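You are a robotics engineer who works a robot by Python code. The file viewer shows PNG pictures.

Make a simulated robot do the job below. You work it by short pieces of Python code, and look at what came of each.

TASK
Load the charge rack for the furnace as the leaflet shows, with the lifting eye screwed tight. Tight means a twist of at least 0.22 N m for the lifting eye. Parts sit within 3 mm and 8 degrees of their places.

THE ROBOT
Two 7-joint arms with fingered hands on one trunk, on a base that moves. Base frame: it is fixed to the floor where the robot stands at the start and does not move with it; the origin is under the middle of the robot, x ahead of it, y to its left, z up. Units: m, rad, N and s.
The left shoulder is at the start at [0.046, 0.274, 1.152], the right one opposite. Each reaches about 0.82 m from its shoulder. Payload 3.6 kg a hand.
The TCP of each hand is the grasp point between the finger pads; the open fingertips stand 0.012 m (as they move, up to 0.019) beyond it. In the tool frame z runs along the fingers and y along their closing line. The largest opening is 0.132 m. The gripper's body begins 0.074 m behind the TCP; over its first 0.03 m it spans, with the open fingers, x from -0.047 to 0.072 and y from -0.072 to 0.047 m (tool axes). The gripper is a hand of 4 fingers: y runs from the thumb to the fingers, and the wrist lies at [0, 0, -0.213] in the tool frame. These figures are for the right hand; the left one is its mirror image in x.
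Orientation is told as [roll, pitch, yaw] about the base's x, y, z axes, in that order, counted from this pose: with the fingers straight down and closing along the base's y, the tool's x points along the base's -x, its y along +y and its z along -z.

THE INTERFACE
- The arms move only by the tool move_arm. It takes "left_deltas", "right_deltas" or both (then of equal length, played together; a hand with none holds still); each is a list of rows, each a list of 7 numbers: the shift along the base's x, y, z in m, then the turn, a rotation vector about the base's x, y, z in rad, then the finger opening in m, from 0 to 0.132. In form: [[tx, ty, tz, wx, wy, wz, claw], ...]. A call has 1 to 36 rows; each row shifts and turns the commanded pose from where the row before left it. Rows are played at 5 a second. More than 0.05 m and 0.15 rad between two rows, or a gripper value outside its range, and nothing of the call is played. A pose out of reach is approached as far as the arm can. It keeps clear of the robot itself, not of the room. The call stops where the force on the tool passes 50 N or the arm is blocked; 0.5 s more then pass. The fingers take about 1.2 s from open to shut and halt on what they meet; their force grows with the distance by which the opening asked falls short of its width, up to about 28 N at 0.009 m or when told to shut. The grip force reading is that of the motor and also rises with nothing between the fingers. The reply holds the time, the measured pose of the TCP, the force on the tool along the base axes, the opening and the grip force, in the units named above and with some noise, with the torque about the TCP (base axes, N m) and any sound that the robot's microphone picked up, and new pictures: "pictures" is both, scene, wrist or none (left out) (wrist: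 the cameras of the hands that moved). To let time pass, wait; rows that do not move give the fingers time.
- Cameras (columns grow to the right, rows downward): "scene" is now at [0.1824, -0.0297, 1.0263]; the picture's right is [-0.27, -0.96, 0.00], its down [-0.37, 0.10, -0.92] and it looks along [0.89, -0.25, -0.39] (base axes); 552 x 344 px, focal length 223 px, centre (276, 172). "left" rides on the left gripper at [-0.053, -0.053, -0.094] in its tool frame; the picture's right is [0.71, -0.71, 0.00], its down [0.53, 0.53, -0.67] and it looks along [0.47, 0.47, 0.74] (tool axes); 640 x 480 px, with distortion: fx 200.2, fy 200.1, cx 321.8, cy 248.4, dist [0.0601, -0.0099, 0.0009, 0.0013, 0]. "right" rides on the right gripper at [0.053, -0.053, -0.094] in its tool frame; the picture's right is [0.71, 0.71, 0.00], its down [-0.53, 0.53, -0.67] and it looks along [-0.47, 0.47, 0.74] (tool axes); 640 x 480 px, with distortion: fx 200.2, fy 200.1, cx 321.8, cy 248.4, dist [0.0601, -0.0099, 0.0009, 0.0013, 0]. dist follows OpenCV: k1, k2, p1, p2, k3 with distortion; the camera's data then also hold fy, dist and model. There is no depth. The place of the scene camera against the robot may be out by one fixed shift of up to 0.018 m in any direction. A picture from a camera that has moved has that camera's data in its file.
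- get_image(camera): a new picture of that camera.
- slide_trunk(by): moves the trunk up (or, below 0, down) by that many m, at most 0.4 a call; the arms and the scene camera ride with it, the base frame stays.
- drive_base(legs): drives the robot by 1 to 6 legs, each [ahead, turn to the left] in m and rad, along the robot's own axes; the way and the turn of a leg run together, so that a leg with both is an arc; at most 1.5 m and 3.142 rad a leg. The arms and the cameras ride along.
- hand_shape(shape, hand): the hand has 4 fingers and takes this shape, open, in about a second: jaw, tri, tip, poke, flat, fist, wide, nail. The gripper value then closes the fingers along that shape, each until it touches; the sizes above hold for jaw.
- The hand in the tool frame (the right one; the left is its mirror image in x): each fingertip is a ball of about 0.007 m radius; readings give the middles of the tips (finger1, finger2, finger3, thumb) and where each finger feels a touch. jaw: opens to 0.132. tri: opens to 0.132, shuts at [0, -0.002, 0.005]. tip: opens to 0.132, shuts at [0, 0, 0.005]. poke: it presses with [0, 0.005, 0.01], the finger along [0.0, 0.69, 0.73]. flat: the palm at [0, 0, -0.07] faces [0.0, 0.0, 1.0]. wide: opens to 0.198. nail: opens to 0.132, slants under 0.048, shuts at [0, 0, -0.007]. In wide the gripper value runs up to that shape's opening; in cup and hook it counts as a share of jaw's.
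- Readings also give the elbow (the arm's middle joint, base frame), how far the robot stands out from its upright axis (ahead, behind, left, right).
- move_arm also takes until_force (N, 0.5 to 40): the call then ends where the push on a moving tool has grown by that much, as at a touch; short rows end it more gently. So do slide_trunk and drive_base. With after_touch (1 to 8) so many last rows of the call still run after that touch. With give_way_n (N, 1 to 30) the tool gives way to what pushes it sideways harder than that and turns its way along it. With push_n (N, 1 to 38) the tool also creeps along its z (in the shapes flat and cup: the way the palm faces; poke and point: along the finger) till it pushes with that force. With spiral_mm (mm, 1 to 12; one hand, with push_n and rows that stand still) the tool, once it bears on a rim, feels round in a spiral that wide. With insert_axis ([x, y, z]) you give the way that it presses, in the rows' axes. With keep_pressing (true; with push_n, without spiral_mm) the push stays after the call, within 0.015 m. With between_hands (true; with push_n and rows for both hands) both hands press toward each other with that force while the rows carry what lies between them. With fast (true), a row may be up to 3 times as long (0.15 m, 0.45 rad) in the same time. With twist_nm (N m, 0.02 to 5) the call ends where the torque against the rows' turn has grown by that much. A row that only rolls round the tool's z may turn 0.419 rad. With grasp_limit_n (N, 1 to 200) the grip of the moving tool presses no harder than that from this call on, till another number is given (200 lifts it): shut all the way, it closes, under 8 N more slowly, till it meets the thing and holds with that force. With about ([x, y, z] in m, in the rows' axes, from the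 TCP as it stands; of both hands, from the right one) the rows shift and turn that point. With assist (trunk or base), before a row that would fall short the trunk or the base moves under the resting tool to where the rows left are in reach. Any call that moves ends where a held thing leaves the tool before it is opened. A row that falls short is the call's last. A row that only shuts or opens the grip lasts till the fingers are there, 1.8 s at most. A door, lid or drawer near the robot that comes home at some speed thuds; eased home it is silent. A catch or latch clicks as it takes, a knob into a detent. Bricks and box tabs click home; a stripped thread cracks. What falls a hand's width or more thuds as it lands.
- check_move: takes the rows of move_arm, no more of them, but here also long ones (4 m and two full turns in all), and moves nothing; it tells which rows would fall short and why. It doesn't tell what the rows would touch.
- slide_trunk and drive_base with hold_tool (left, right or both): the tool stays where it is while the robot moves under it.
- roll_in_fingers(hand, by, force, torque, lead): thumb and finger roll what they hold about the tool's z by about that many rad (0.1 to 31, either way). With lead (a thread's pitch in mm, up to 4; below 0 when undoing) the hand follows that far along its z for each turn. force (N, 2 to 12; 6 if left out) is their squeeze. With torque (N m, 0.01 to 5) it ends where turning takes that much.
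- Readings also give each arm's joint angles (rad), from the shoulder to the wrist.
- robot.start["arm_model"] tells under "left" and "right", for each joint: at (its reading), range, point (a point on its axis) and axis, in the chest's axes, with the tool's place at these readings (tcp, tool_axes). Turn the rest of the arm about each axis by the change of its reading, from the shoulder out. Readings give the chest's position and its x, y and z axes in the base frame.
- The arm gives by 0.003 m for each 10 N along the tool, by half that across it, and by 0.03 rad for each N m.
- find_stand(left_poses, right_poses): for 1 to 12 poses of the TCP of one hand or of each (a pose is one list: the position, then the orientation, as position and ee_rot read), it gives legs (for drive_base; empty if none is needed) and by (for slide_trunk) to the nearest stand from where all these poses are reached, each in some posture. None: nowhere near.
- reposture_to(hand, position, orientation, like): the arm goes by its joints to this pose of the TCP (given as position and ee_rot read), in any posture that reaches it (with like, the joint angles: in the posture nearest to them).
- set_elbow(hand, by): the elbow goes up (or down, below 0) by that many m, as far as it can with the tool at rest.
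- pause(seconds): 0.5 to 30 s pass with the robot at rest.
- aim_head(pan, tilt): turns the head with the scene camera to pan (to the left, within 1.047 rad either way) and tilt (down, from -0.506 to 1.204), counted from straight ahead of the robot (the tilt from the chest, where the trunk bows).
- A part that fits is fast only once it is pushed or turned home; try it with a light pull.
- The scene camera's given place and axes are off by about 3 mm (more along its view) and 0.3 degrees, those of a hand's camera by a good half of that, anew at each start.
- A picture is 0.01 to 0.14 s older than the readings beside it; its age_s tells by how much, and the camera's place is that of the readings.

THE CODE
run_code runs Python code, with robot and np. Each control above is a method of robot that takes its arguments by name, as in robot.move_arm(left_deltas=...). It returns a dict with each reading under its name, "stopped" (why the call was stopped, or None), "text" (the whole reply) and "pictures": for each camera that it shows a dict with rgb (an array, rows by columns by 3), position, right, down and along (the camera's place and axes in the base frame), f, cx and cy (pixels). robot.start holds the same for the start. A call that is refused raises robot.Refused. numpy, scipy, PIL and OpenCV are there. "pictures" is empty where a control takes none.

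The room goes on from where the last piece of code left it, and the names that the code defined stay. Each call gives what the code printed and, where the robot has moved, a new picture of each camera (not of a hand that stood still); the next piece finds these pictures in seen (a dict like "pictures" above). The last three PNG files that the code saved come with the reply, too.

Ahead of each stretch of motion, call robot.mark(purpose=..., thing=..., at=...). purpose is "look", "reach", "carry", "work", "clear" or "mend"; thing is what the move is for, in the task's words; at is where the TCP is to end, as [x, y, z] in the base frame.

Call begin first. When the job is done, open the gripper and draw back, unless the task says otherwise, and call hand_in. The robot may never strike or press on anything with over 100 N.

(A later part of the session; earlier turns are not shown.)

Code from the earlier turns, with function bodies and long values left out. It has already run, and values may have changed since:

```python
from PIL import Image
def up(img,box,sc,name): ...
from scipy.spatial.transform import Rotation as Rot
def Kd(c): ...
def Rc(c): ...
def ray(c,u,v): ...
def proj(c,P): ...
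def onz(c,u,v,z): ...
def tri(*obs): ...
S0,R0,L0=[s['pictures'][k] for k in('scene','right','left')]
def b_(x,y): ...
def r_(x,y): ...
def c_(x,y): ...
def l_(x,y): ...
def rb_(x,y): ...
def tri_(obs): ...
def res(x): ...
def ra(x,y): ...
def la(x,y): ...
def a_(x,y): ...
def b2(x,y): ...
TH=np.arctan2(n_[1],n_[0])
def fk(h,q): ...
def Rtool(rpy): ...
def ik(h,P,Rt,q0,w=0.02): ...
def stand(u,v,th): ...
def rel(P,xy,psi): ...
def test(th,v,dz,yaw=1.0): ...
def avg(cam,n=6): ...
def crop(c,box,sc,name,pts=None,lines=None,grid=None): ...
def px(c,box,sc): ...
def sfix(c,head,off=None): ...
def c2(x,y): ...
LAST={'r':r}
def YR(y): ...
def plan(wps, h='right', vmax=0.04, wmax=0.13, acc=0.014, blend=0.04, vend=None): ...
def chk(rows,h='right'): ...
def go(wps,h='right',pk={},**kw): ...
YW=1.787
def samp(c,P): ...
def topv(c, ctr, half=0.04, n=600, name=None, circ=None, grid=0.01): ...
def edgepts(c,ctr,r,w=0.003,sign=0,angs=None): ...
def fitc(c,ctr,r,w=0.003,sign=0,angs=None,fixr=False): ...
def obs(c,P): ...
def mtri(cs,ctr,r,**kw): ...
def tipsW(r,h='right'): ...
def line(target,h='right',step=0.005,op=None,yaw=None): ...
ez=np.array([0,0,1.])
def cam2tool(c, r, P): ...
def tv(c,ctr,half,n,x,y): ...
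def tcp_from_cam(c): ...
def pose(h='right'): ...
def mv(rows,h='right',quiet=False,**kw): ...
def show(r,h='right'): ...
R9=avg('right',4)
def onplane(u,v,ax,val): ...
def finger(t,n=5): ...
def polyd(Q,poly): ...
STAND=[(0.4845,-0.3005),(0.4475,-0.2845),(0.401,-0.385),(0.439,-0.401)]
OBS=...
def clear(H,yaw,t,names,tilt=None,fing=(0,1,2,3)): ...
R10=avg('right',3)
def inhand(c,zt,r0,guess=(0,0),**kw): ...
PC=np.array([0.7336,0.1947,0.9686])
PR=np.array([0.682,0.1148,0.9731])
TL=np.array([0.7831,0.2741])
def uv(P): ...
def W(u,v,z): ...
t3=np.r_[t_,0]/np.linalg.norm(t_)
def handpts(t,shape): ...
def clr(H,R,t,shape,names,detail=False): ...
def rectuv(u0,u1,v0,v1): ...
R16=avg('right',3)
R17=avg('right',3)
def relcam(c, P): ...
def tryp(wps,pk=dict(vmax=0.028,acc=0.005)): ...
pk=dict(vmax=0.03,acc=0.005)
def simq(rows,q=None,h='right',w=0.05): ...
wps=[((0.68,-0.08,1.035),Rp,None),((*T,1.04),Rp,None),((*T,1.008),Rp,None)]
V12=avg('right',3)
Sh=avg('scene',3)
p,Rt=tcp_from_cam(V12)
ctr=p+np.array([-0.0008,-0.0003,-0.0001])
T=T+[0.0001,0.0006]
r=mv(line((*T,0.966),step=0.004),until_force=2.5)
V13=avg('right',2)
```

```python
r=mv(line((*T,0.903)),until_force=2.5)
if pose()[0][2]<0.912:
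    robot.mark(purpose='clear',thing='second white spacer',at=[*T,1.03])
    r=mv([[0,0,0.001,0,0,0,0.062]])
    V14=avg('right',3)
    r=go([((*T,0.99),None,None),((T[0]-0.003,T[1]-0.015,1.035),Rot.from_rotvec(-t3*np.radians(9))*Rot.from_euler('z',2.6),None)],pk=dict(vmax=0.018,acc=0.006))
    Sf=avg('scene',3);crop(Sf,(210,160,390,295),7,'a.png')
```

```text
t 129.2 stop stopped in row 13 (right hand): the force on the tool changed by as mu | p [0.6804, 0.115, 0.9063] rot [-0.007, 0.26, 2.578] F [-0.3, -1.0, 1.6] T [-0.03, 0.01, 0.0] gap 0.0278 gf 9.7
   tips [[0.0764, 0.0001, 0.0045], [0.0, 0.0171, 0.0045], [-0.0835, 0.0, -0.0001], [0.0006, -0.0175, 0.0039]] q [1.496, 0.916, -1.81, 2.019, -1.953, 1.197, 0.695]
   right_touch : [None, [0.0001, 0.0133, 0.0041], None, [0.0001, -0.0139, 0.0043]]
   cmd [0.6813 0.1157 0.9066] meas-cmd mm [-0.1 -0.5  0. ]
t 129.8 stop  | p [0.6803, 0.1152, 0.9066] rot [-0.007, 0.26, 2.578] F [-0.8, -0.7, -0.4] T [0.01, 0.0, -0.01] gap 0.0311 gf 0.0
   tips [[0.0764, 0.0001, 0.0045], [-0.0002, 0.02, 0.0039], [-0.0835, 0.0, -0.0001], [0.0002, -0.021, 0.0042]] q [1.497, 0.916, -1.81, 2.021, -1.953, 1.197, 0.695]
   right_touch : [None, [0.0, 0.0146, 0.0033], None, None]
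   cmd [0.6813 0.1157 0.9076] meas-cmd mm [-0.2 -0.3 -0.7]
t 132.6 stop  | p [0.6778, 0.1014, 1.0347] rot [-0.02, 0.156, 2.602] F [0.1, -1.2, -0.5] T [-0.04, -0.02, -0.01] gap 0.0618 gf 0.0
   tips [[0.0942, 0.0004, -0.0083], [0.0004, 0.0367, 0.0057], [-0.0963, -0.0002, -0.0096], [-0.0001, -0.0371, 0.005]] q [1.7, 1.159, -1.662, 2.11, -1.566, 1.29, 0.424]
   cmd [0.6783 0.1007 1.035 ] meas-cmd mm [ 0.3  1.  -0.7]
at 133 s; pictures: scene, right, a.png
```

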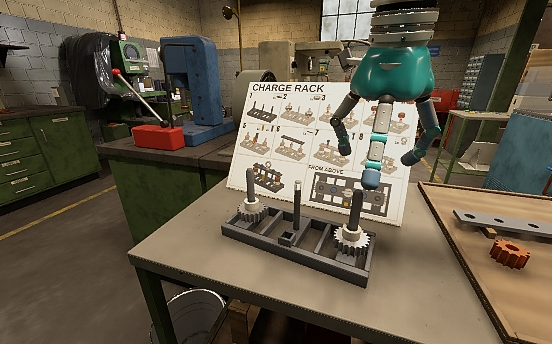

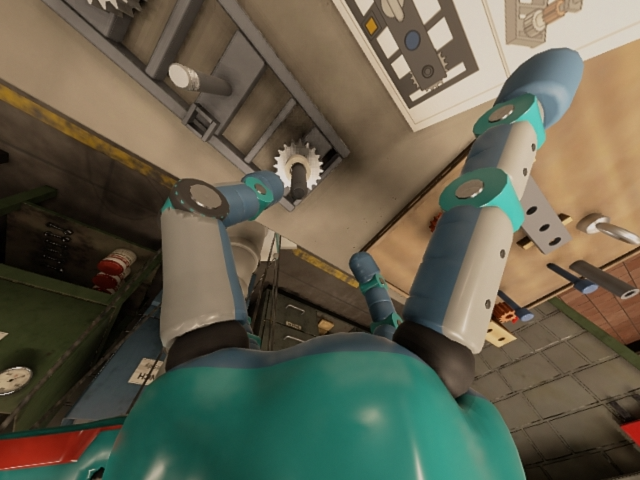

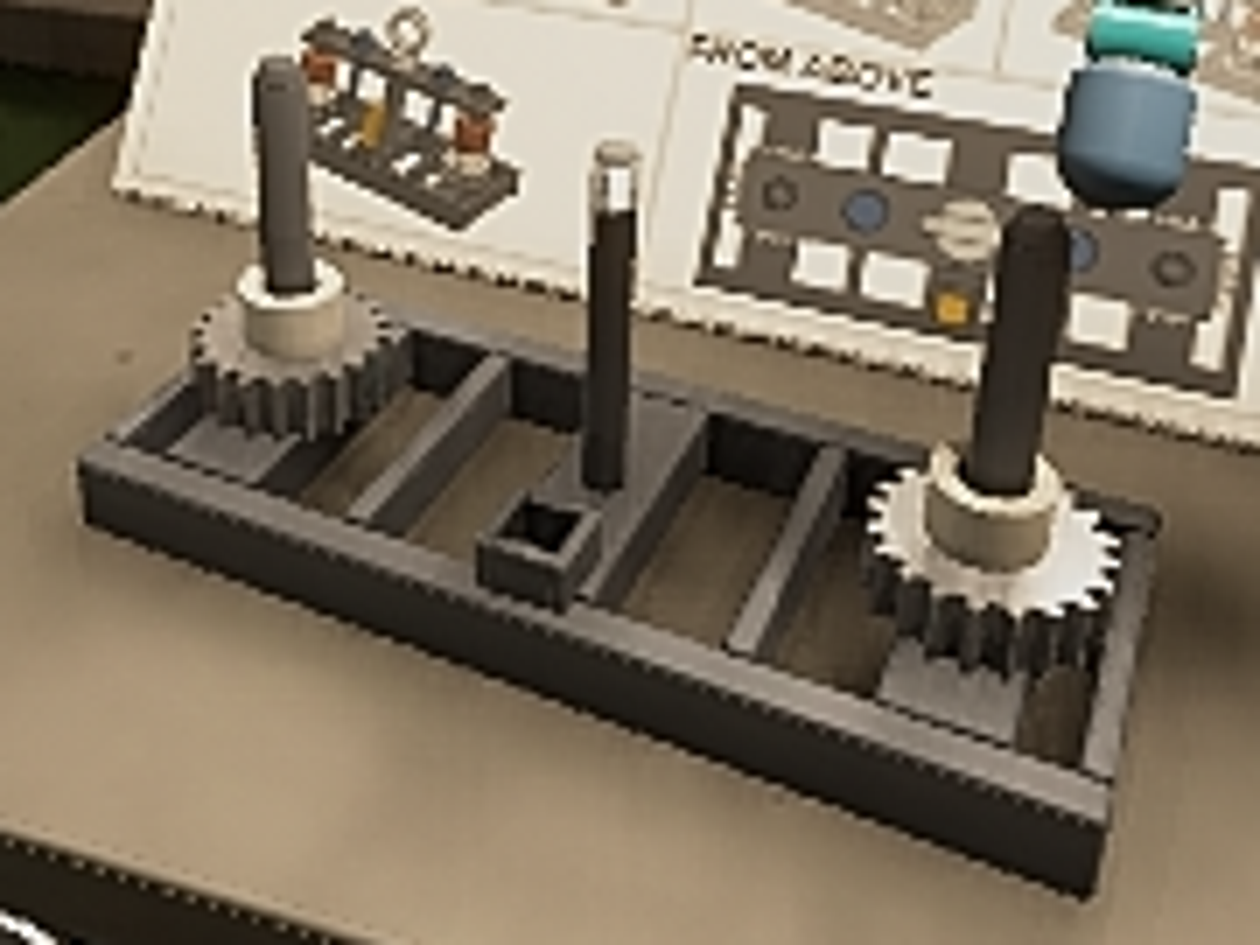

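```python
print(mtri([R16,R17,R0],(0.470,-0.3875,0.884),0.008,sign=1))
G=px(R16,(200,60),5)
for nme,o in dict(FL=G(441,287),FR=G(940,828),BR=G(1136,650)).items(): print(nme,uv(onz(*o,0.913)))
print('pin2',fitc(R9,(0.5155,-0.3437,0.9205),0.011),fitc(R10,(0.5155,-0.3437,0.9205),0.011))
print('stand top z',tri(G(705,327),(R17,220+646/5-.5,120+251/5-.5),r_(872,527)))
```

```text
[ 0.4699 -0.3867  0.884 ] 0.0079 5e-05
    [ 0.4705 -0.3858  0.884 ] 0.0078 0.00014
    [ 0.4681 -0.3883  0.884 ] 0.0077 9e-05
(array([ 0.4706, -0.3899,  0.879 ]), [[0.1, 0.1], [-0.9, 0.3], [-0.3, 0.1]])
FL [ 0.5253 -0.0729  0.913 ]
FR [ 0.5252 -0.1834  0.913 ]
BR [ 0.5652 -0.183   0.913 ]
pin2 (array([ 0.51562069, -0.34250662,  0.9205    ]), np.float64(0.00982361803805914), np.float64(0.00013275028668839113)) (array([ 0.51293513, -0.34304622,  0.9205    ]), np.float64(0.010261963500736186), np.float64(0.00033239189706309267))
stand top z (array([ 0.456 , -0.318 ,  0.9072]), [[0.4, 0.3], [1.8, -0.5], [0.7, 0.2]])
at 133 s; pictures: none, as the robot has not moved
```

```python
O2=np.array([0.4710,-0.3885,0.8785]);OBS['o2']=(O2[:2],0.021,0.883);OBS['pin2']=((0.5153,-0.3432),0.0105,0.9205)
for dy in(0,5,10,15,20):
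    for al in(0,5,8,10):
        Rz=Rot.from_euler('z',TH+np.pi+np.radians(dy));ax=Rot.from_euler('z',np.radians(dy)).apply(t3)
        Rg=Rot.from_rotvec(ax*np.radians(al))*Rz;az=Rg.apply([0,0,-1]);H=O2-0.005*az
        print(dy,al,clr(H,Rg,0.034,'tip',['stand','pin2','wallR','pin1','tube']),min(clr(H+k*ez,Rg,0.034,'tip',['pin2'])['pin2'] for k in(0.01,0.02,0.03,0.04)))
```

```text
0 0 {'stand': 0.0016, 'pin2': 0.0027, 'wallR': 0.0108, 'pin1': 0.0344, 'tube': 0.0306, 'floor': 0.012} 0.0038
0 5 {'stand': 0.003, 'pin2': -0.001, 'wallR': 0.0108, 'pin1': 0.0341, 'tube': 0.0298, 'floor': 0.012} 0.001
0 8 {'stand': 0.0043, 'pin2': -0.0032, 'wallR': 0.0108, 'pin1': 0.0341, 'tube': 0.0297, 'floor': 0.0115} -0.0007
0 10 {'stand': 0.0051, 'pin2': -0.0046, 'wallR': 0.0108, 'pin1': 0.0341, 'tube': 0.0298, 'floor': 0.0081} -0.0018
5 0 {'stand': 0.0013, 'pin2': 0.0074, 'wallR': 0.0109, 'pin1': 0.0269, 'tube': 0.0311, 'floor': 0.012} 0.008
5 5 {'stand': 0.0028, 'pin2': 0.0036, 'wallR': 0.0109, 'pin1': 0.0265, 'tube': 0.0304, 'floor': 0.012} 0.0051
5 8 {'stand': 0.004, 'pin2': 0.0013, 'wallR': 0.0109, 'pin1': 0.0265, 'tube': 0.0303, 'floor': 0.0115} 0.0033
5 10 {'stand': 0.005, 'pin2': -0.0002, 'wallR': 0.0109, 'pin1': 0.0265, 'tube': 0.0304, 'floor': 0.0081} 0.0021
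10 0 {'stand': 0.0006, 'pin2': 0.0121, 'wallR': 0.0112, 'pin1': 0.0203, 'tube': 0.0337, 'floor': 0.012} 0.0124
10 5 {'stand': 0.0022, 'pin2': 0.0083, 'wallR': 0.0112, 'pin1': 0.0197, 'tube': 0.033, 'floor': 0.012} 0.0094
10 8 {'stand': 0.0034, 'pin2': 0.006, 'wallR': 0.0112, 'pin1': 0.0197, 'tube': 0.0329, 'floor': 0.0115} 0.0076
10 10 {'stand': 0.0045, 'pin2': 0.0045, 'wallR': 0.0112, 'pin1': 0.0197, 'tube': 0.0329, 'floor': 0.0081} 0.0064
15 0 {'stand': -0.0005, 'pin2': 0.0167, 'wallR': 0.0117, 'pin1': 0.0149, 'tube': 0.0379, 'floor': 0.012} 0.0168
15 5 {'stand': 0.0013, 'pin2': 0.0131, 'wallR': 0.0117, 'pin1': 0.0143, 'tube': 0.0373, 'floor': 0.012} 0.0139
15 8 {'stand': 0.0024, 'pin2': 0.0108, 'wallR': 0.0117, 'pin1': 0.0142, 'tube': 0.0372, 'floor': 0.0115} 0.012
15 10 {'stand': 0.0034, 'pin2': 0.0093, 'wallR': 0.0117, 'pin1': 0.0143, 'tube': 0.0373, 'floor': 0.0081} 0.0108
20 0 {'stand': -0.0027, 'pin2': 0.0211, 'wallR': 0.0123, 'pin1': 0.0117, 'tube': 0.0435, 'floor': 0.012} 0.0211
20 5 {'stand': -0.0003, 'pin2': 0.0179, 'wallR': 0.0123, 'pin1': 0.0109, 'tube': 0.043, 'floor': 0.012} 0.0184
20 8 {'stand': 0.0013, 'pin2': 0.0157, 'wallR': 0.0123, 'pin1': 0.0108, 'tube': 0.0429, 'floor': 0.0115} 0.0166
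20 10 {'stand': 0.002, 'pin2': 0.0141, 'wallR': 0.0123, 'pin1': 0.0109, 'tube': 0.043, 'floor': 0.0081} 0.0153
at 133 s; pictures: none, as the robot has not moved
```

```python
dy,al=13,10
Rz=Rot.from_euler('z',TH+np.pi+np.radians(dy));ax=Rot.from_euler('z',np.radians(dy)).apply(t3)
Rg=Rot.from_rotvec(ax*np.radians(al))*Rz;az=Rg.apply([0,0,-1]);H=O2-0.005*az
wps=[((0.66,-0.08,1.04),None,None),((0.55,-0.33,1.02),Rg,0.056),(H+0.11*ez,Rg,0.056),(H+0.07*ez,Rg,0.056)]
pk=dict(vmax=0.032,acc=0.005)
print(tryp(wps+[(H,Rg,0.056)],pk))
for o in simq(plan(wps+[(H,Rg,0.056)],**pk))[::5]:print(o)
robot.mark(purpose='reach',thing='first orange pinion',at=H.round(4).tolist())
r=go(wps,pk=pk)
R21=avg('right',3)
q=fitc(R21,(0.4705,-0.388,0.883),0.008,sign=1);print(q,relcam(R21,q[0]))
crop(R21,(100,0,540,280),3,'a.png',pts=[(0.471,-0.3885,0.883),(0.5153,-0.3432,0.9205)],lines=[[(*p,0.912) for p in STAND+STAND[:1]]])
```

```text
every row is in reach
(array([ 1.7 ,  1.17, -1.67,  2.11, -1.57,  1.29,  0.42]), np.float64(0.0), array([ 0.57, -0.16,  1.33]))
(array([ 1.66,  1.49, -1.7 ,  2.21, -1.59,  1.26,  0.2 ]), np.float64(0.0), array([ 0.51, -0.23,  1.33]))
(array([ 1.59,  1.92, -1.77,  2.16, -1.48,  1.23, -0.43]), np.float64(0.0), array([ 0.38, -0.29,  1.33]))
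(array([ 1.52,  2.12, -1.88,  1.86, -1.3 ,  1.33, -1.21]), np.float64(0.0), array([ 0.32, -0.3 ,  1.33]))
(array([ 1.45,  2.26, -2.08,  1.68, -1.27,  1.23, -1.66]), np.float64(0.0), array([ 0.27, -0.29,  1.33]))
(array([ 1.4 ,  2.01, -2.42,  1.58, -1.08,  0.83, -1.73]), np.float64(0.0), array([ 0.34, -0.3 ,  1.32]))
t 137.9 stop  | p [0.4712, -0.3878, 0.9527] rot [-0.005, -0.181, 2.947] F [-0.3, 0.4, -0.4] T [-0.01, 0.01, 0.01] gap 0.0556 gf 0.1
   tips [[0.0945, -0.0003, -0.0069], [0.0004, 0.0344, 0.006], [-0.0963, -0.0002, -0.0096], [-0.0001, -0.0351, 0.005]] q [1.421, 2.201, -2.169, 1.653, -1.232, 1.11, -1.679]
   cmd [ 0.4719 -0.3887  0.9534] meas-cmd mm [-0.1  0.8 -0.6]
(array([ 0.46912286, -0.38732203,  0.883     ]), np.float64(0.007936373996964492), np.float64(4.264209584394982e-05)) (array([0.0105, 0.0002, 0.0695]), array([ 0.4702, -0.3885,  0.8832]))
at 138 s; pictures: scene, right, a.png
```

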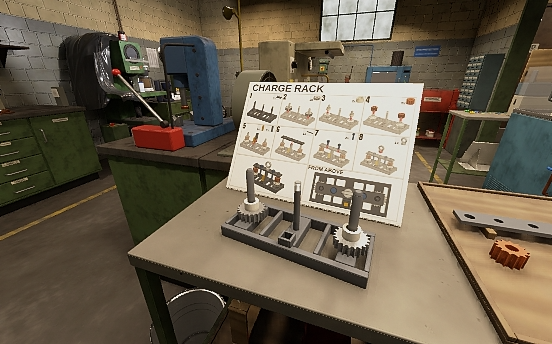

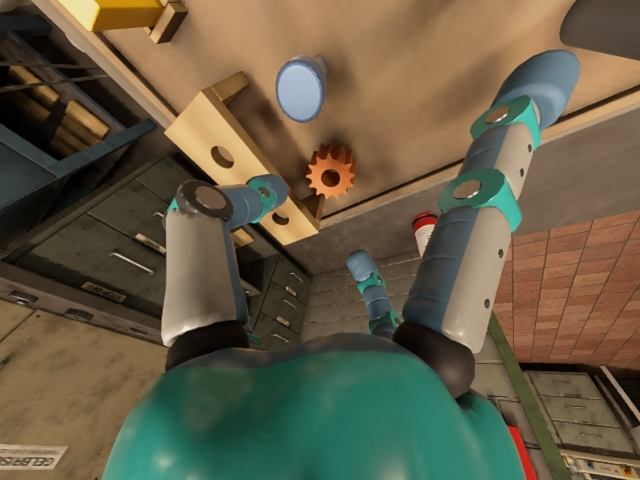

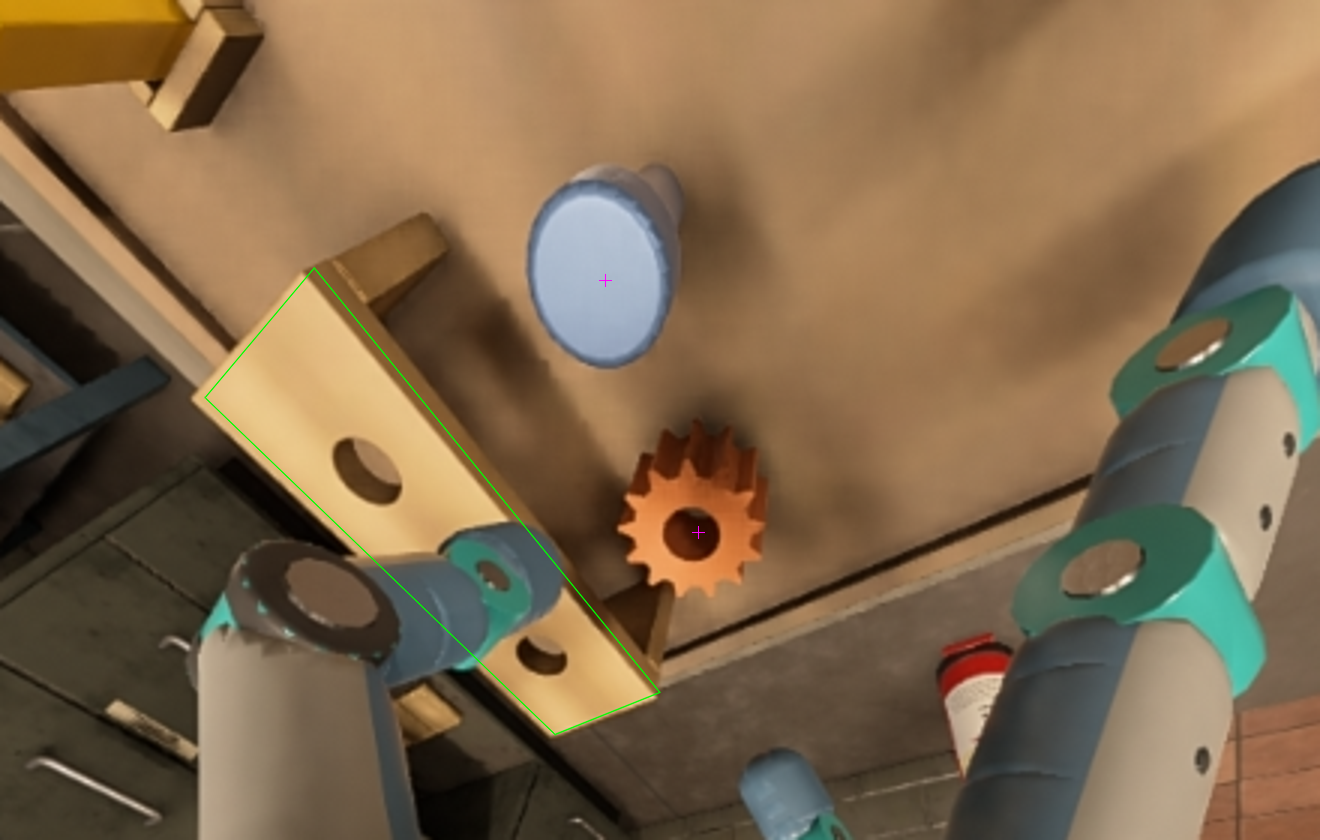

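```python
O2=np.array([0.4704,-0.3886,0.8785]);H=O2-0.005*az
print(clr(H,Rg,0.035,'tip',['stand','pin2','wallR','pin1','tube']))
r=mv(line(H,step=0.003),until_force=2)
R22=avg('right',3)
q=fitc(R22,(0.4695,-0.3875,0.883),0.008,sign=1);print(q,relcam(R22,q[0]))
```

```text
{'stand': 0.0043, 'pin2': 0.008, 'wallR': 0.0105, 'pin1': 0.0168, 'tube': 0.0357, 'floor': 0.0081}
t 143.2 stop  | p [0.4716, -0.3875, 0.8821] rot [-0.005, -0.18, 2.947] F [0.5, -0.3, 0.0] T [-0.03, -0.02, 0.0] gap 0.0556 gf 0.0
   tips [[0.0945, -0.0003, -0.0069], [0.0004, 0.0344, 0.006], [-0.0963, -0.0002, -0.0096], [-0.0001, -0.0351, 0.005]] q [1.171, 1.981, -2.231, 1.578, -1.021, 0.798, -1.766]
   cmd [ 0.4713 -0.3888  0.8834] meas-cmd mm [ 0.6  1.3 -0.9]
(array([ 0.46861067, -0.38680579,  0.883     ]), np.float64(0.008048761002565668), np.float64(4.1926035356072526e-05)) (array([-0.0024,  0.0001,  0.0006]), array([ 0.4688, -0.3884,  0.8832]))
at 143 s; pictures: scene, right
```

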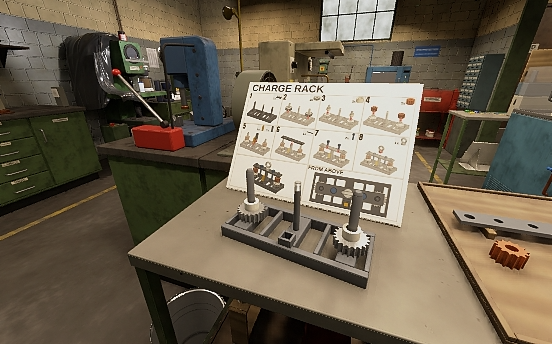

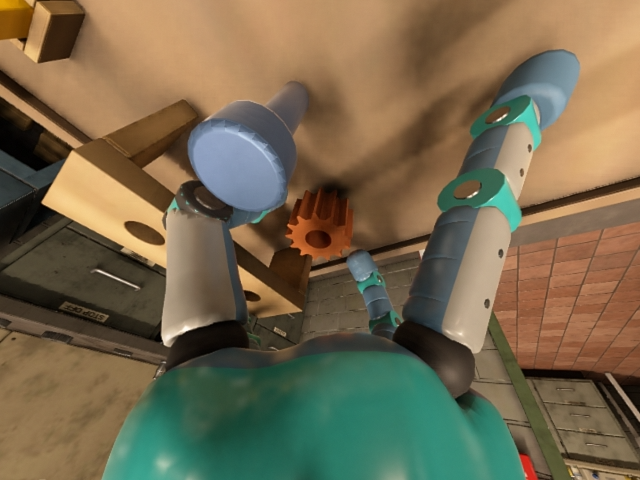

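```python
r=mv([[-0.001,0.0002,0,0,0,0,0.050],[0,0,0,0,0,0,0.0]],grasp_limit_n=15)
R23=avg('right',3)
q=fitc(R23,(0.4695,-0.3875,0.883),0.008,sign=1);print(q,relcam(R23,q[0]))
if 0.028<r['right_finger_gap']<0.045:
    robot.mark(purpose='carry',thing='first orange pinion',at=[0.783,0.274,0.93])
    p=pose()[0]
    r=go([(p+0.045*ez,None,None),(p+0.08*ez,None,None)],pk=dict(vmax=0.005,acc=0.003))
    R24=avg('right',3)
    crop(R24,(260,160,380,280),7,'a.png',pts=tipsW(r))
```

```text
t 145.0 stop  | p [0.4682, -0.3874, 0.8818] rot [-0.002, -0.181, 2.944] F [-1.8, 0.0, -0.2] T [0.0, 0.06, 0.0] gap 0.0344 gf 15.6
   tips [[0.0857, 0.001, -0.0012], [0.0007, 0.0221, 0.0044], [-0.0892, 0.0003, -0.0026], [-0.0006, -0.0225, 0.0054]] q [1.168, 1.981, -2.232, 1.58, -1.021, 0.794, -1.766]
   right_touch : [None, [-0.0009, 0.0182, 0.0053], [-0.0704, 0.0017, -0.0202], [0.0001, -0.0186, 0.0042]]
   cmd [ 0.4703 -0.3886  0.8834] meas-cmd mm [-0.8  0.9 -1.5]
(array([ 0.46846799, -0.38720916,  0.883     ]), np.float64(0.008116187021596067), np.float64(5.616817483065004e-05)) (array([-0.0013, -0.0003, -0.0005]), array([ 0.4691, -0.3881,  0.8841]))
t 148.7 stop  | p [0.4695, -0.3883, 0.9618] rot [-0.002, -0.179, 2.944] F [-0.4, 0.1, -1.3] T [-0.03, 0.0, -0.04] gap 0.0344 gf 15.3
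   tips [[0.0845, 0.0009, -0.0001], [0.0007, 0.0221, 0.0044], [-0.0828, -0.0003, 0.0022], [-0.0006, -0.0225, 0.0054]] q [1.194, 2.192, -1.991, 1.672, -1.157, 1.073, -1.707]
   right_touch : [None, [-0.0003, 0.0182, 0.0049], None, [0.0006, -0.0196, 0.0042]]
   cmd [ 0.4703 -0.3886  0.9634] meas-cmd mm [-0.1  0.5 -1.9]
at 149 s; pictures: scene, right, a.png
```

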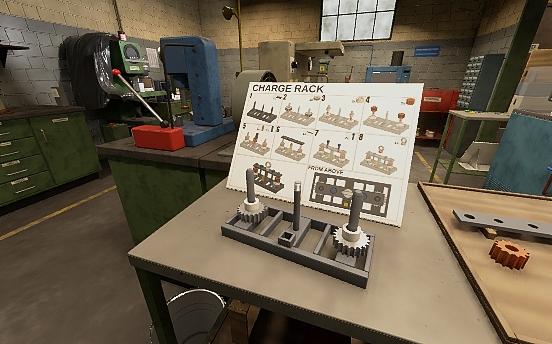

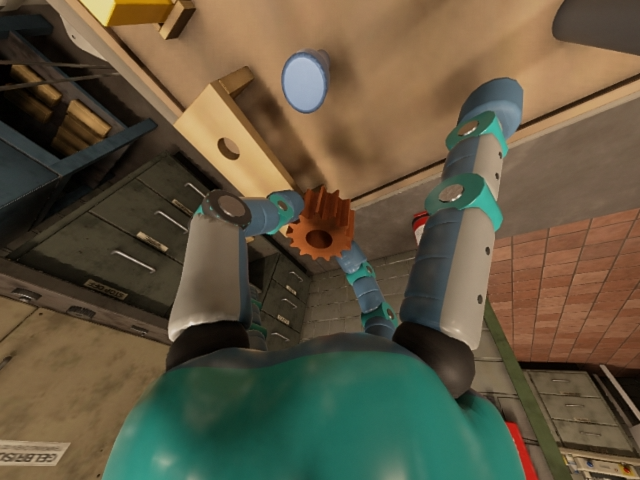

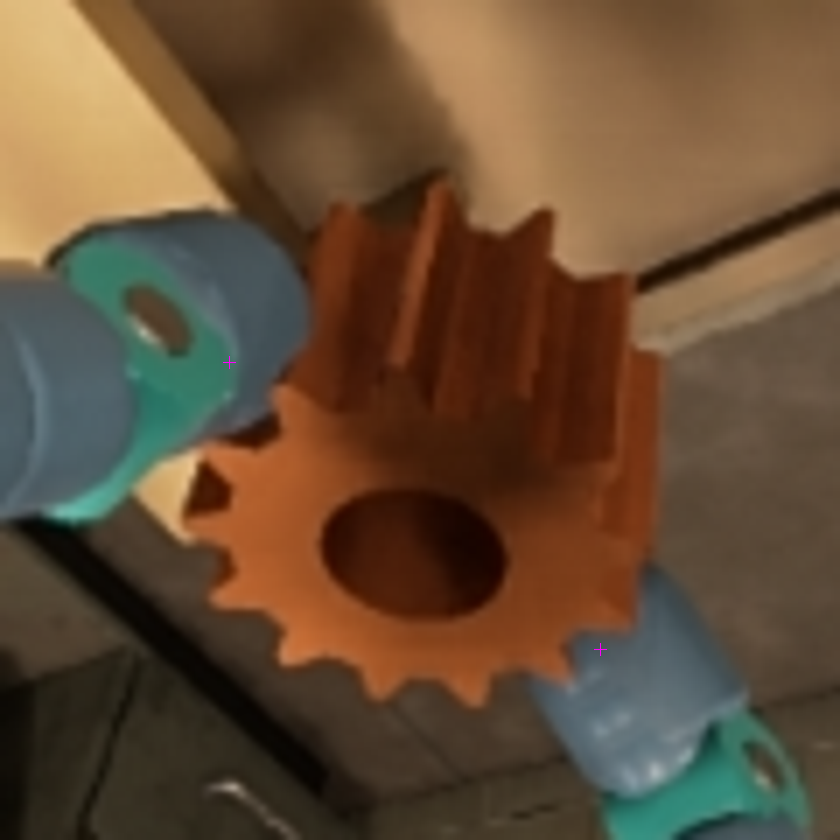

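```python
def held(c,dz,r0=0.008,guess=(0,0),**kw):
    p,Rt=tcp_from_cam(c);q=fitc(c,p+[guess[0],guess[1],dz],r0,**kw)
    return q[0]-p,round(q[1],5),round(q[2],5),p
print(held(R23,0.001,guess=(-0.002,0),sign=1),held(R24,0.001,guess=(-0.002,0),sign=1))
off=held(R24,0.001,guess=(-0.002,0),sign=1)[0]+0.0012*tcp_from_cam(R24)[1][:,0];print(off)
T=np.array([0.6818,0.1149])-off[:2]
p=pose()[0]
wps=[(p+0.04*ez,None,None),((0.56,-0.30,1.03),None,None),((0.67,-0.05,1.05),None,None),((*T,1.05),None,None),((*T,1.013),None,None)]
r=go(wps,pk=dict(vmax=0.03,acc=0.005))
V15=avg('right',3)
o=held(V15,0.001,guess=(-0.002,0),sign=1);print(o,o[0]+o[3])
Image.fromarray(np.hstack([topv(V15,P,half=.02,n=500,circ=[.004,.007,.0143]) for P in (o[0]+o[3],PR,PC)])).save('a.png')
```

```text
(array([-0.00223478,  0.00076885,  0.001     ]), np.float64(0.00811), np.float64(6e-05), array([ 0.47075957, -0.38795262,  0.88206095])) (array([-0.00221293,  0.00072057,  0.001     ]), np.float64(0.00812), np.float64(4e-05), array([ 0.47074611, -0.38794318,  0.96116502]))
[-0.00105482  0.00049238  0.00078382]
t 154.4 stop  | p [0.683, 0.114, 1.0112] rot [0.0, -0.181, 2.944] F [0.7, -0.1, -0.8] T [-0.02, 0.01, 0.01] gap 0.0339 gf 14.9
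   tips [[0.0845, 0.0009, -0.0001], [0.0007, 0.0221, 0.0044], [-0.0828, -0.0003, 0.0022], [-0.0006, -0.0225, 0.0054]] q [1.475, 1.08, -1.463, 1.815, -1.299, 1.396, -0.209]
   right_touch : [None, [-0.0008, 0.0183, 0.0049], None, [0.0014, -0.0191, 0.0038]]
   cmd [0.6829 0.1144 1.013 ] meas-cmd mm [ 0.9  0.4 -1.8]
(array([-0.00186117,  0.00043257,  0.001     ]), np.float64(0.00804), np.float64(7e-05), array([0.68447058, 0.11554018, 1.01114555])) [0.68260941 0.11597274 1.01214555]
at 154 s; pictures: scene, right, a.png
```

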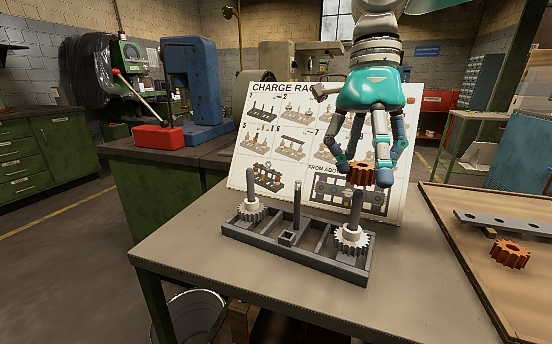

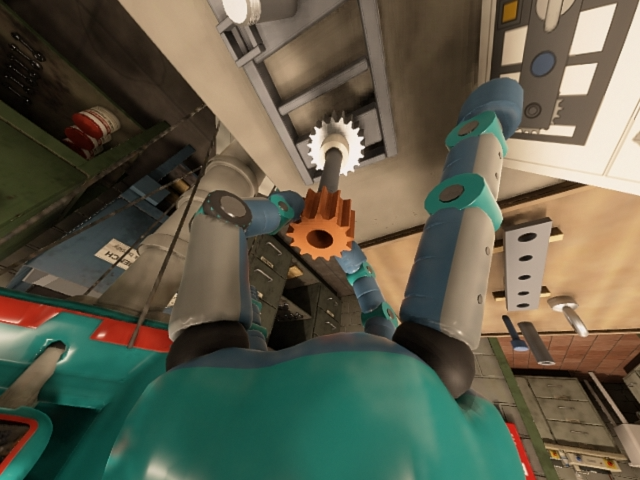

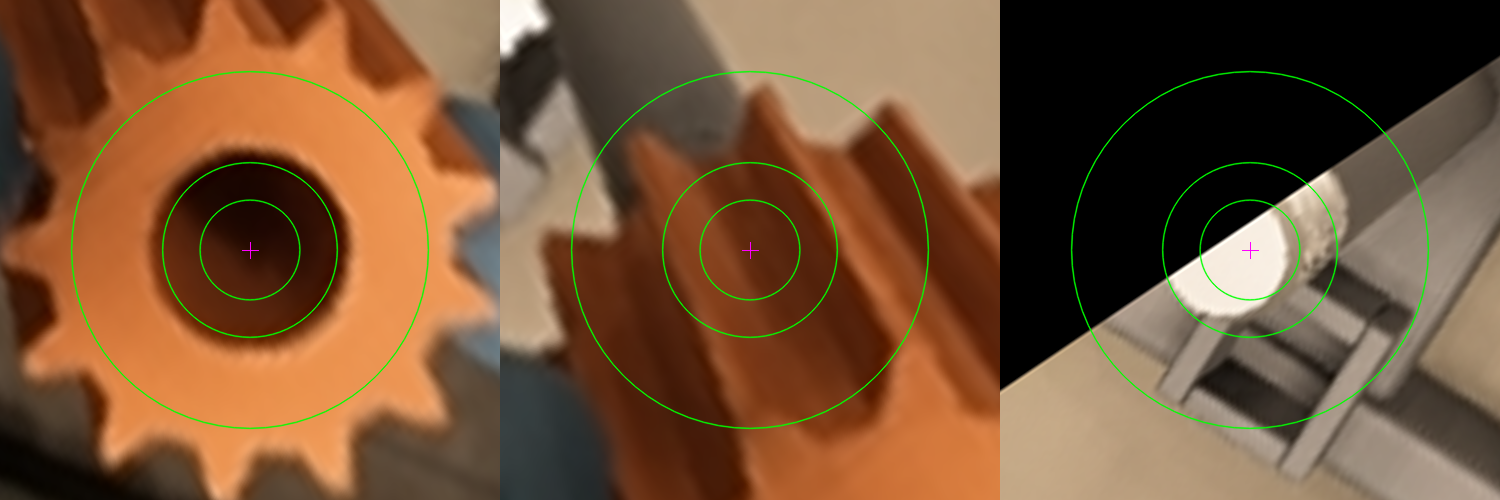

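```python
T=T+[-0.0007,0.0006]
r=mv(line((*T,0.970),step=0.004),until_force=3)
```

```text
t 157.0 stop  | p [0.6821, 0.1146, 0.9673] rot [-0.002, -0.181, 2.944] F [-1.3, -0.5, -0.8] T [0.01, 0.02, 0.02] gap 0.034 gf 15.5
   tips [[0.0845, 0.0009, -0.0001], [0.0007, 0.0221, 0.0044], [-0.0828, -0.0003, 0.0022], [-0.0006, -0.0225, 0.0054]] q [1.403, 1.044, -1.494, 1.801, -1.372, 1.328, -0.208]
   right_touch : [None, [-0.001, 0.0179, 0.0052], None, [0.0012, -0.0191, 0.0042]]
   cmd [0.6822 0.115  0.97  ] meas-cmd mm [ 0.9  0.6 -2.5]
at 157 s; pictures: scene, right
```

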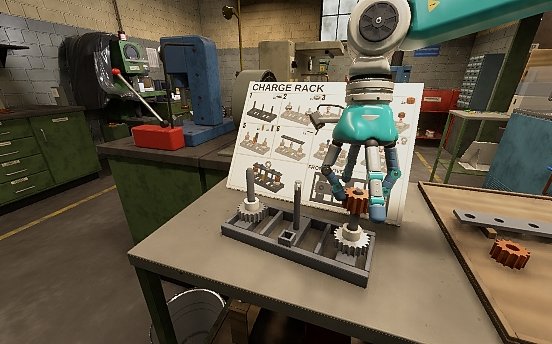

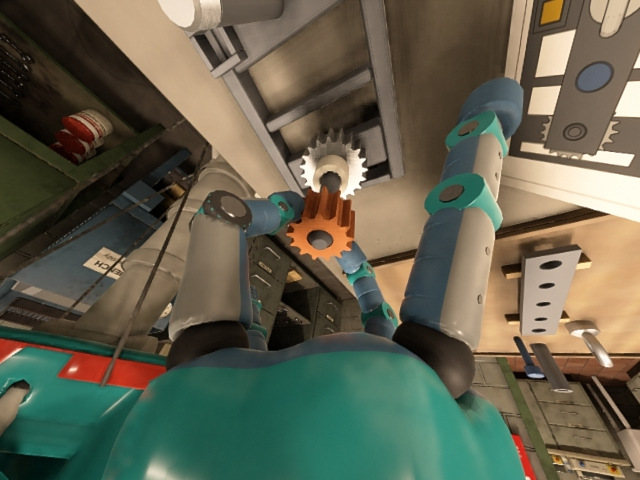

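```python
T=T+[-0.0005,-0.0001]
r=mv(line((*T,0.926)),until_force=3.5)
assert pose()[0][2]<0.935
robot.mark(purpose='clear',thing='first orange pinion',at=[*T,1.02])
r=mv([[0,0,0,0,0,0,0.062]])
V16=avg('right',3)
r=go([((*T,1.0),None,None),((T[0]-0.005,T[1]-0.02,1.035),Rot.from_rotvec(ax*np.radians(6))*Rot.from_euler('z',2.75),None)],pk=dict(vmax=0.018,acc=0.006),quiet=True)
Sf=avg('scene',3);crop(Sf,(210,160,390,295),7,'a.png')
robot.mark(purpose='reach',thing='second orange pinion',at=[0.642,-0.125,0.881])
r=go([((0.65,-0.08,1.02),1.9,None),((0.642,-0.125,0.975),1.6,0.058),((0.642,-0.125,0.925),1.6,0.058)],pk=dict(vmax=0.028,acc=0.004))
R25=avg('right',3)
q=fitc(R25,(0.6415,-0.1245,0.884),0.008,sign=1);print(q,relcam(R25,q[0]))
```

```text
t 159.4 stop stopped in row 9 (right hand): the force on the tool changed by as muc | p [0.6808, 0.1166, 0.9296] rot [-0.002, -0.179, 2.944] F [-0.5, -0.6, 1.5] T [-0.02, 0.03, 0.0] gap 0.0342 gf 14.8
   tips [[0.0845, 0.0009, -0.0001], [0.0007, 0.0221, 0.0044], [-0.0828, -0.0003, 0.0022], [-0.0003, -0.0225, 0.0039]] q [1.351, 1.002, -1.538, 1.765, -1.428, 1.26, -0.215]
   right_touch : [None, [-0.0009, 0.0184, 0.0048], None, [0.0012, -0.0182, 0.0049]]
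   cmd [0.6817 0.1149 0.9304] meas-cmd mm [-0.3  1.5 -0. ]
t 161.1 stop  | p [0.6794, 0.1156, 0.9302] rot [-0.002, -0.179, 2.944] F [0.01, -0.19, 0.4] T [0.02, 0.04, -0.03] gap 0.0622 gf 0.0
   tips [[0.0958, 0.0002, -0.0093], [0.0004, 0.0382, 0.005], [-0.0921, -0.0002, -0.0052], [-0.0001, -0.038, 0.0047]] q [1.349, 1.002, -1.538, 1.766, -1.429, 1.258, -0.215]
   cmd [0.6817 0.1149 0.9304] meas-cmd mm [-0.9  1.7 -0.6]
t 167.1 stop  | p [0.6406, -0.1248, 0.924] rot [-0.001, -0.007, 1.605] F [0.8, 0.4, 0.1] T [0.01, -0.02, 0.02] gap 0.0586 gf 0.0
   tips [[0.0946, 0.0002, -0.0072], [0.0004, 0.0359, 0.005], [-0.0924, 0.0007, -0.0059], [0.0005, -0.0357, 0.0056]] q [1.236, 1.682, -1.702, 2.047, -1.59, 0.998, 0.747]
   cmd [ 0.642 -0.125  0.925] meas-cmd mm [-0.6 -0.1 -1. ]
(array([ 0.64071647, -0.12698984,  0.884     ]), np.float64(0.007874070367678402), np.float64(6.806038517641246e-05)) (array([0.003 , 0.0014, 0.04  ]), array([ 0.6407, -0.128 ,  0.885 ]))
at 167 s; pictures: scene, right, a.png
```

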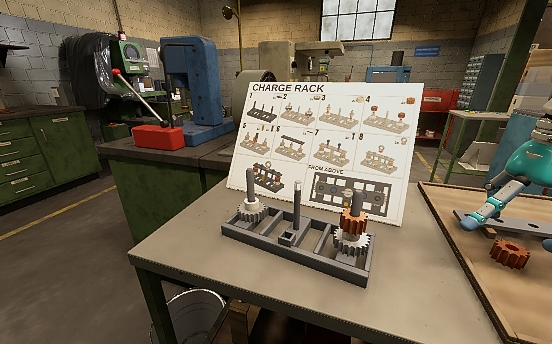

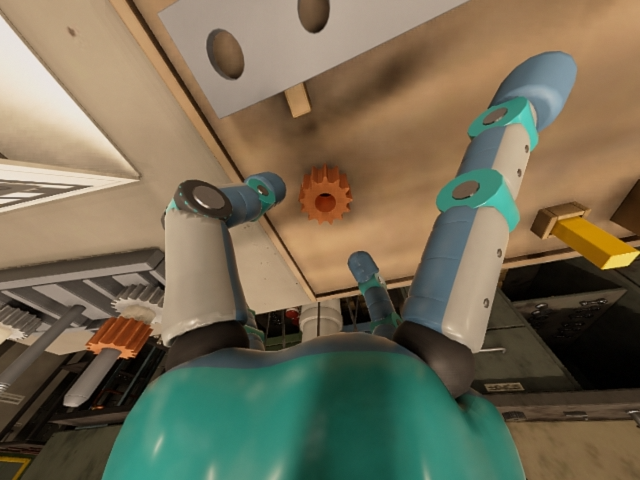

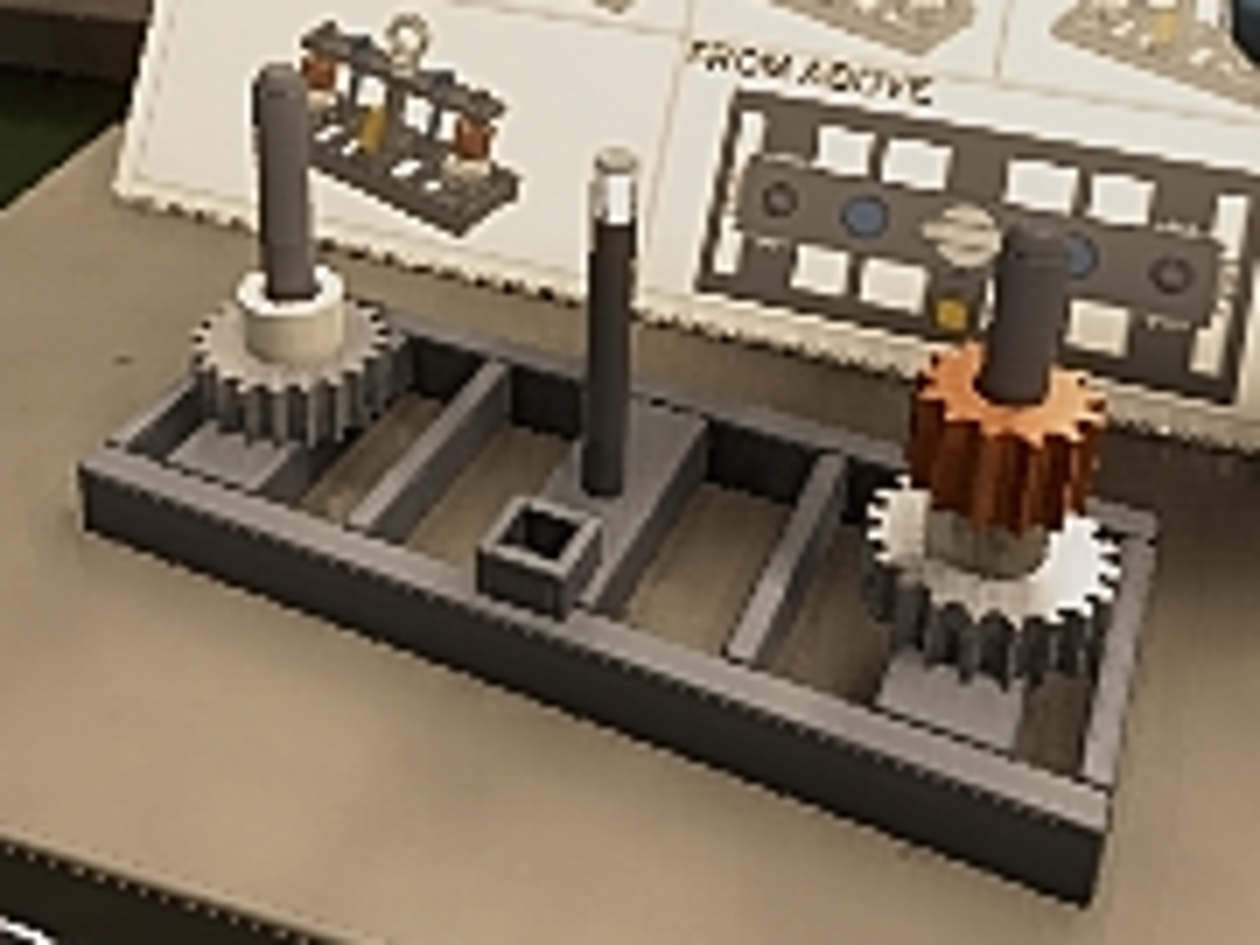

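```python
r=mv(line((0.6406,-0.1277,0.8825),step=0.004),until_force=2.5)
R26=avg('right',2)
q=fitc(R26,(0.6407,-0.127,0.8835),0.008,sign=1);X=relcam(R26,q[0]);print(q,X)
assert r['stopped'] is None and abs(X[0][0])<0.003
d=X[1]-pose()[0]
r=mv([[float(d[0]*0.7),float(d[1]*0.7),0,0,0,0,0.050],[0,0,0,0,0,0,0.0]],grasp_limit_n=15)
R27=avg('right',3)
print(held(R27,0.002,sign=1))
```

```text
t 169.7 stop  | p [0.6407, -0.127, 0.8812] rot [-0.001, -0.007, 1.605] F [-0.4, -0.1, -0.6] T [-0.01, -0.01, -0.01] gap 0.0586 gf 0.1
   tips [[0.0946, 0.0002, -0.0072], [0.0004, 0.0359, 0.005], [-0.0924, 0.0007, -0.0059], [0.0005, -0.0357, 0.0056]] q [1.15, 1.611, -1.728, 1.993, -1.663, 0.906, 0.778]
   cmd [ 0.6406 -0.1277  0.8825] meas-cmd mm [ 0.4  1.4 -0.9]
(array([ 0.64068825, -0.12466647,  0.8835    ]), np.float64(0.007993873751169273), np.float64(7.278866603100962e-05)) (array([ 0.0002,  0.0005, -0.0016]), array([ 0.6401, -0.1279,  0.8841]))
t 171.8 stop  | p [0.6392, -0.1274, 0.8815] rot [0.001, -0.007, 1.605] F [-0.1, 0.4, 0.0] T [0.0, 0.01, 0.02] gap 0.037 gf 14.9
   tips [[0.0853, 0.0003, -0.0012], [-0.0008, 0.0255, 0.004], [-0.0852, -0.0004, -0.0007], [0.0004, -0.0197, 0.0045]] q [1.148, 1.613, -1.728, 1.993, -1.662, 0.904, 0.775]
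   right_touch : [None, [0.0009, 0.021, 0.004], None, [-0.0005, -0.0158, 0.0037]]
   cmd [ 0.6402 -0.1278  0.8825] meas-cmd mm [ 0.3  0.1 -1.4]
(array([-0.00223825,  0.00103384,  0.002     ]), np.float64(0.00794), np.float64(6e-05), array([ 0.64197116, -0.12817057,  0.8807387 ]))
at 172 s; pictures: scene, right
```

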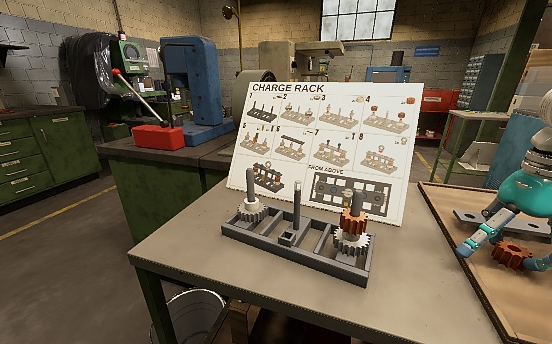

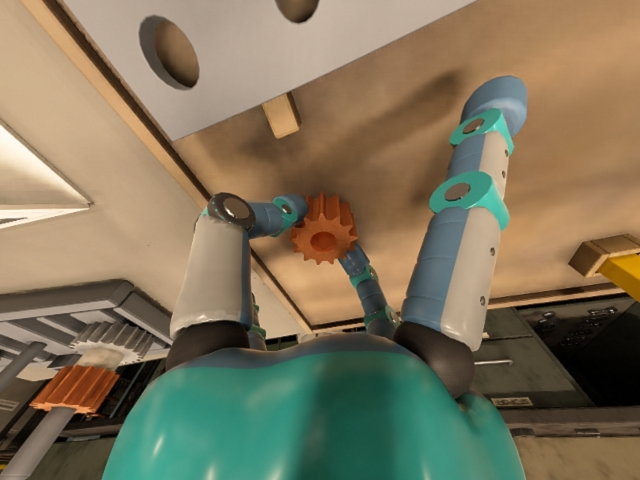

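```python
robot.mark(purpose='carry',thing='second orange pinion',at=[0.785,0.274,0.929])
off=Rot.from_euler('z',YW-1.605).apply([-0.0022,0.001,0])[:2]
# gear 1 lay at about (0.0006,0.001) by the same camera measure when TL fitted
T=TL+np.array([0.0006,0.001])-off
p=pose()[0]
r=go([(p+0.04*ez,None,None)],pk=dict(vmax=0.01,acc=0.004),quiet=True)
r=go([((0.645,-0.11,1.0),None,None),((0.665,0.06,1.055),YW,None),((*T,1.05),YW,None),((*T,1.013),YW,None)],pk=dict(vmax=0.032,acc=0.005))
V17=avg('right',3)
o=held(V17,0.002,guess=(-0.002,0),sign=1);print(o,o[0]+o[3])
Image.fromarray(np.hstack([topv(V17,P,half=.02,n=500,circ=[.004,.007,.0143]) for P in (o[0]+o[3],PC,PR)])).save('a.png')
```

```text
t 178.5 stop  | p [0.7852, 0.276, 1.0121] rot [-0.005, -0.004, 1.792] F [0.5, 0.7, -1.0] T [0.01, 0.01, 0.02] gap 0.0364 gf 15.1
   tips [[0.0749, 0.0005, 0.0036], [-0.0008, 0.0255, 0.004], [-0.0804, 0.0001, 0.0019], [0.0004, -0.0197, 0.0045]] q [1.604, 0.497, -1.48, 1.121, -1.414, 1.419, 0.878]
   right_touch : [None, [0.0017, 0.0206, 0.0037], None, [-0.0002, -0.0164, 0.0037]]
   cmd [0.786  0.2745 1.013 ] meas-cmd mm [ 0.8  1.1 -0.7]
(array([-0.00209572,  0.00049507,  0.002     ]), np.float64(0.00798), np.float64(5e-05), array([0.78839864, 0.27529505, 1.0125397 ])) [0.78630292 0.27579011 1.0145397 ]
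at 178 s; pictures: scene, right, a.png
```

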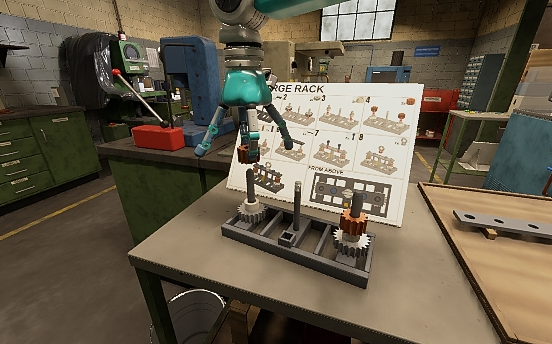

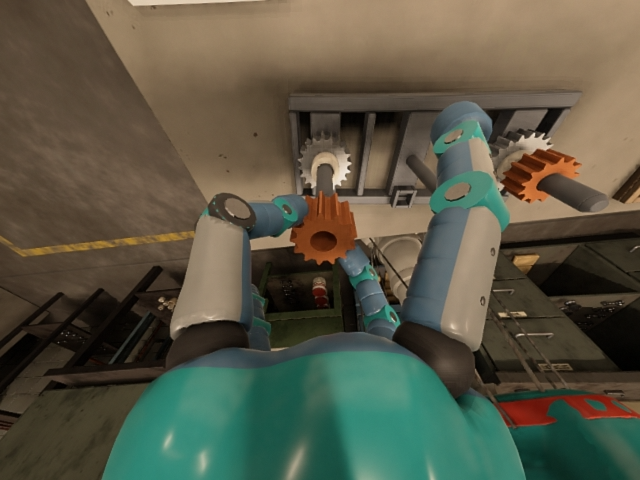

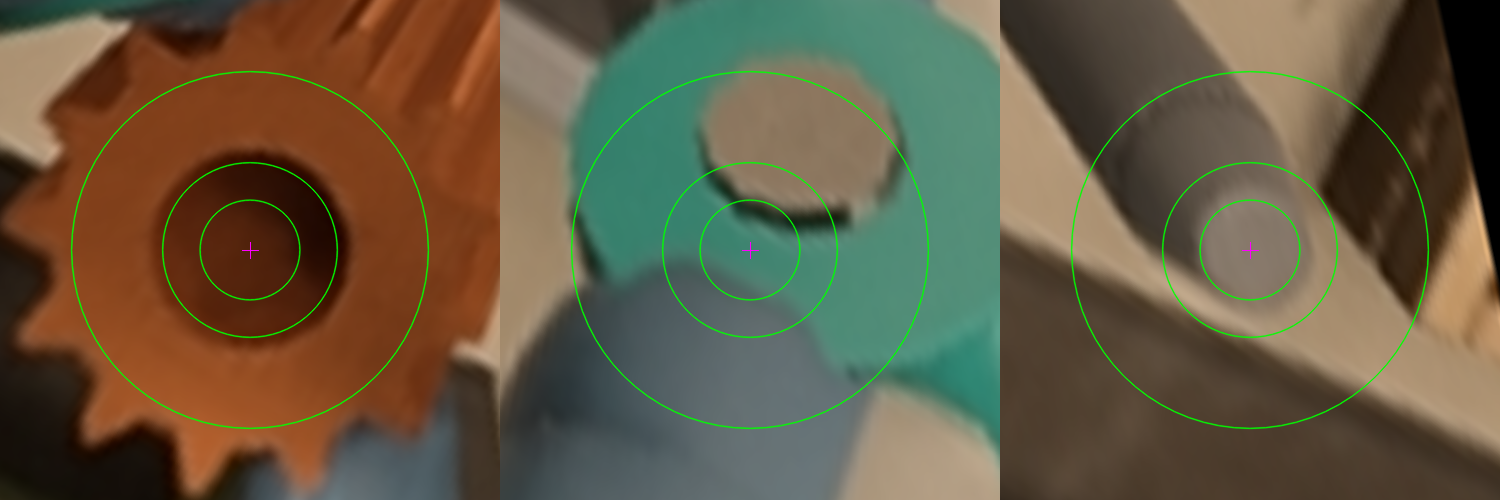

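```python
print(fitc(V17,(0.7848,0.2747,0.905),0.0143,w=0.002))
T=T+[-0.001,-0.0008]
r=mv(line((*T,0.970),step=0.004),until_force=3)
```

```text
(array([0.78436838, 0.27506889, 0.905     ]), np.float64(0.01412364319815241), np.float64(0.0002290311767003443))
t 181.2 stop  | p [0.7863, 0.2741, 0.9695] rot [-0.005, -0.004, 1.792] F [-0.5, 0.1, -1.6] T [0.02, 0.01, 0.0] gap 0.0362 gf 14.8
   tips [[0.0749, 0.0005, 0.0036], [-0.0007, 0.0242, 0.0041], [-0.082, 0.0004, 0.0018], [0.0004, -0.0197, 0.0045]] q [1.541, 0.471, -1.51, 1.107, -1.452, 1.354, 0.878]
   right_touch : [None, [0.0015, 0.0209, 0.0041], None, [-0.001, -0.0155, 0.0041]]
   cmd [0.785  0.2737 0.97  ] meas-cmd mm [ 2.   0.5 -0.2]
at 181 s; pictures: scene, right
```

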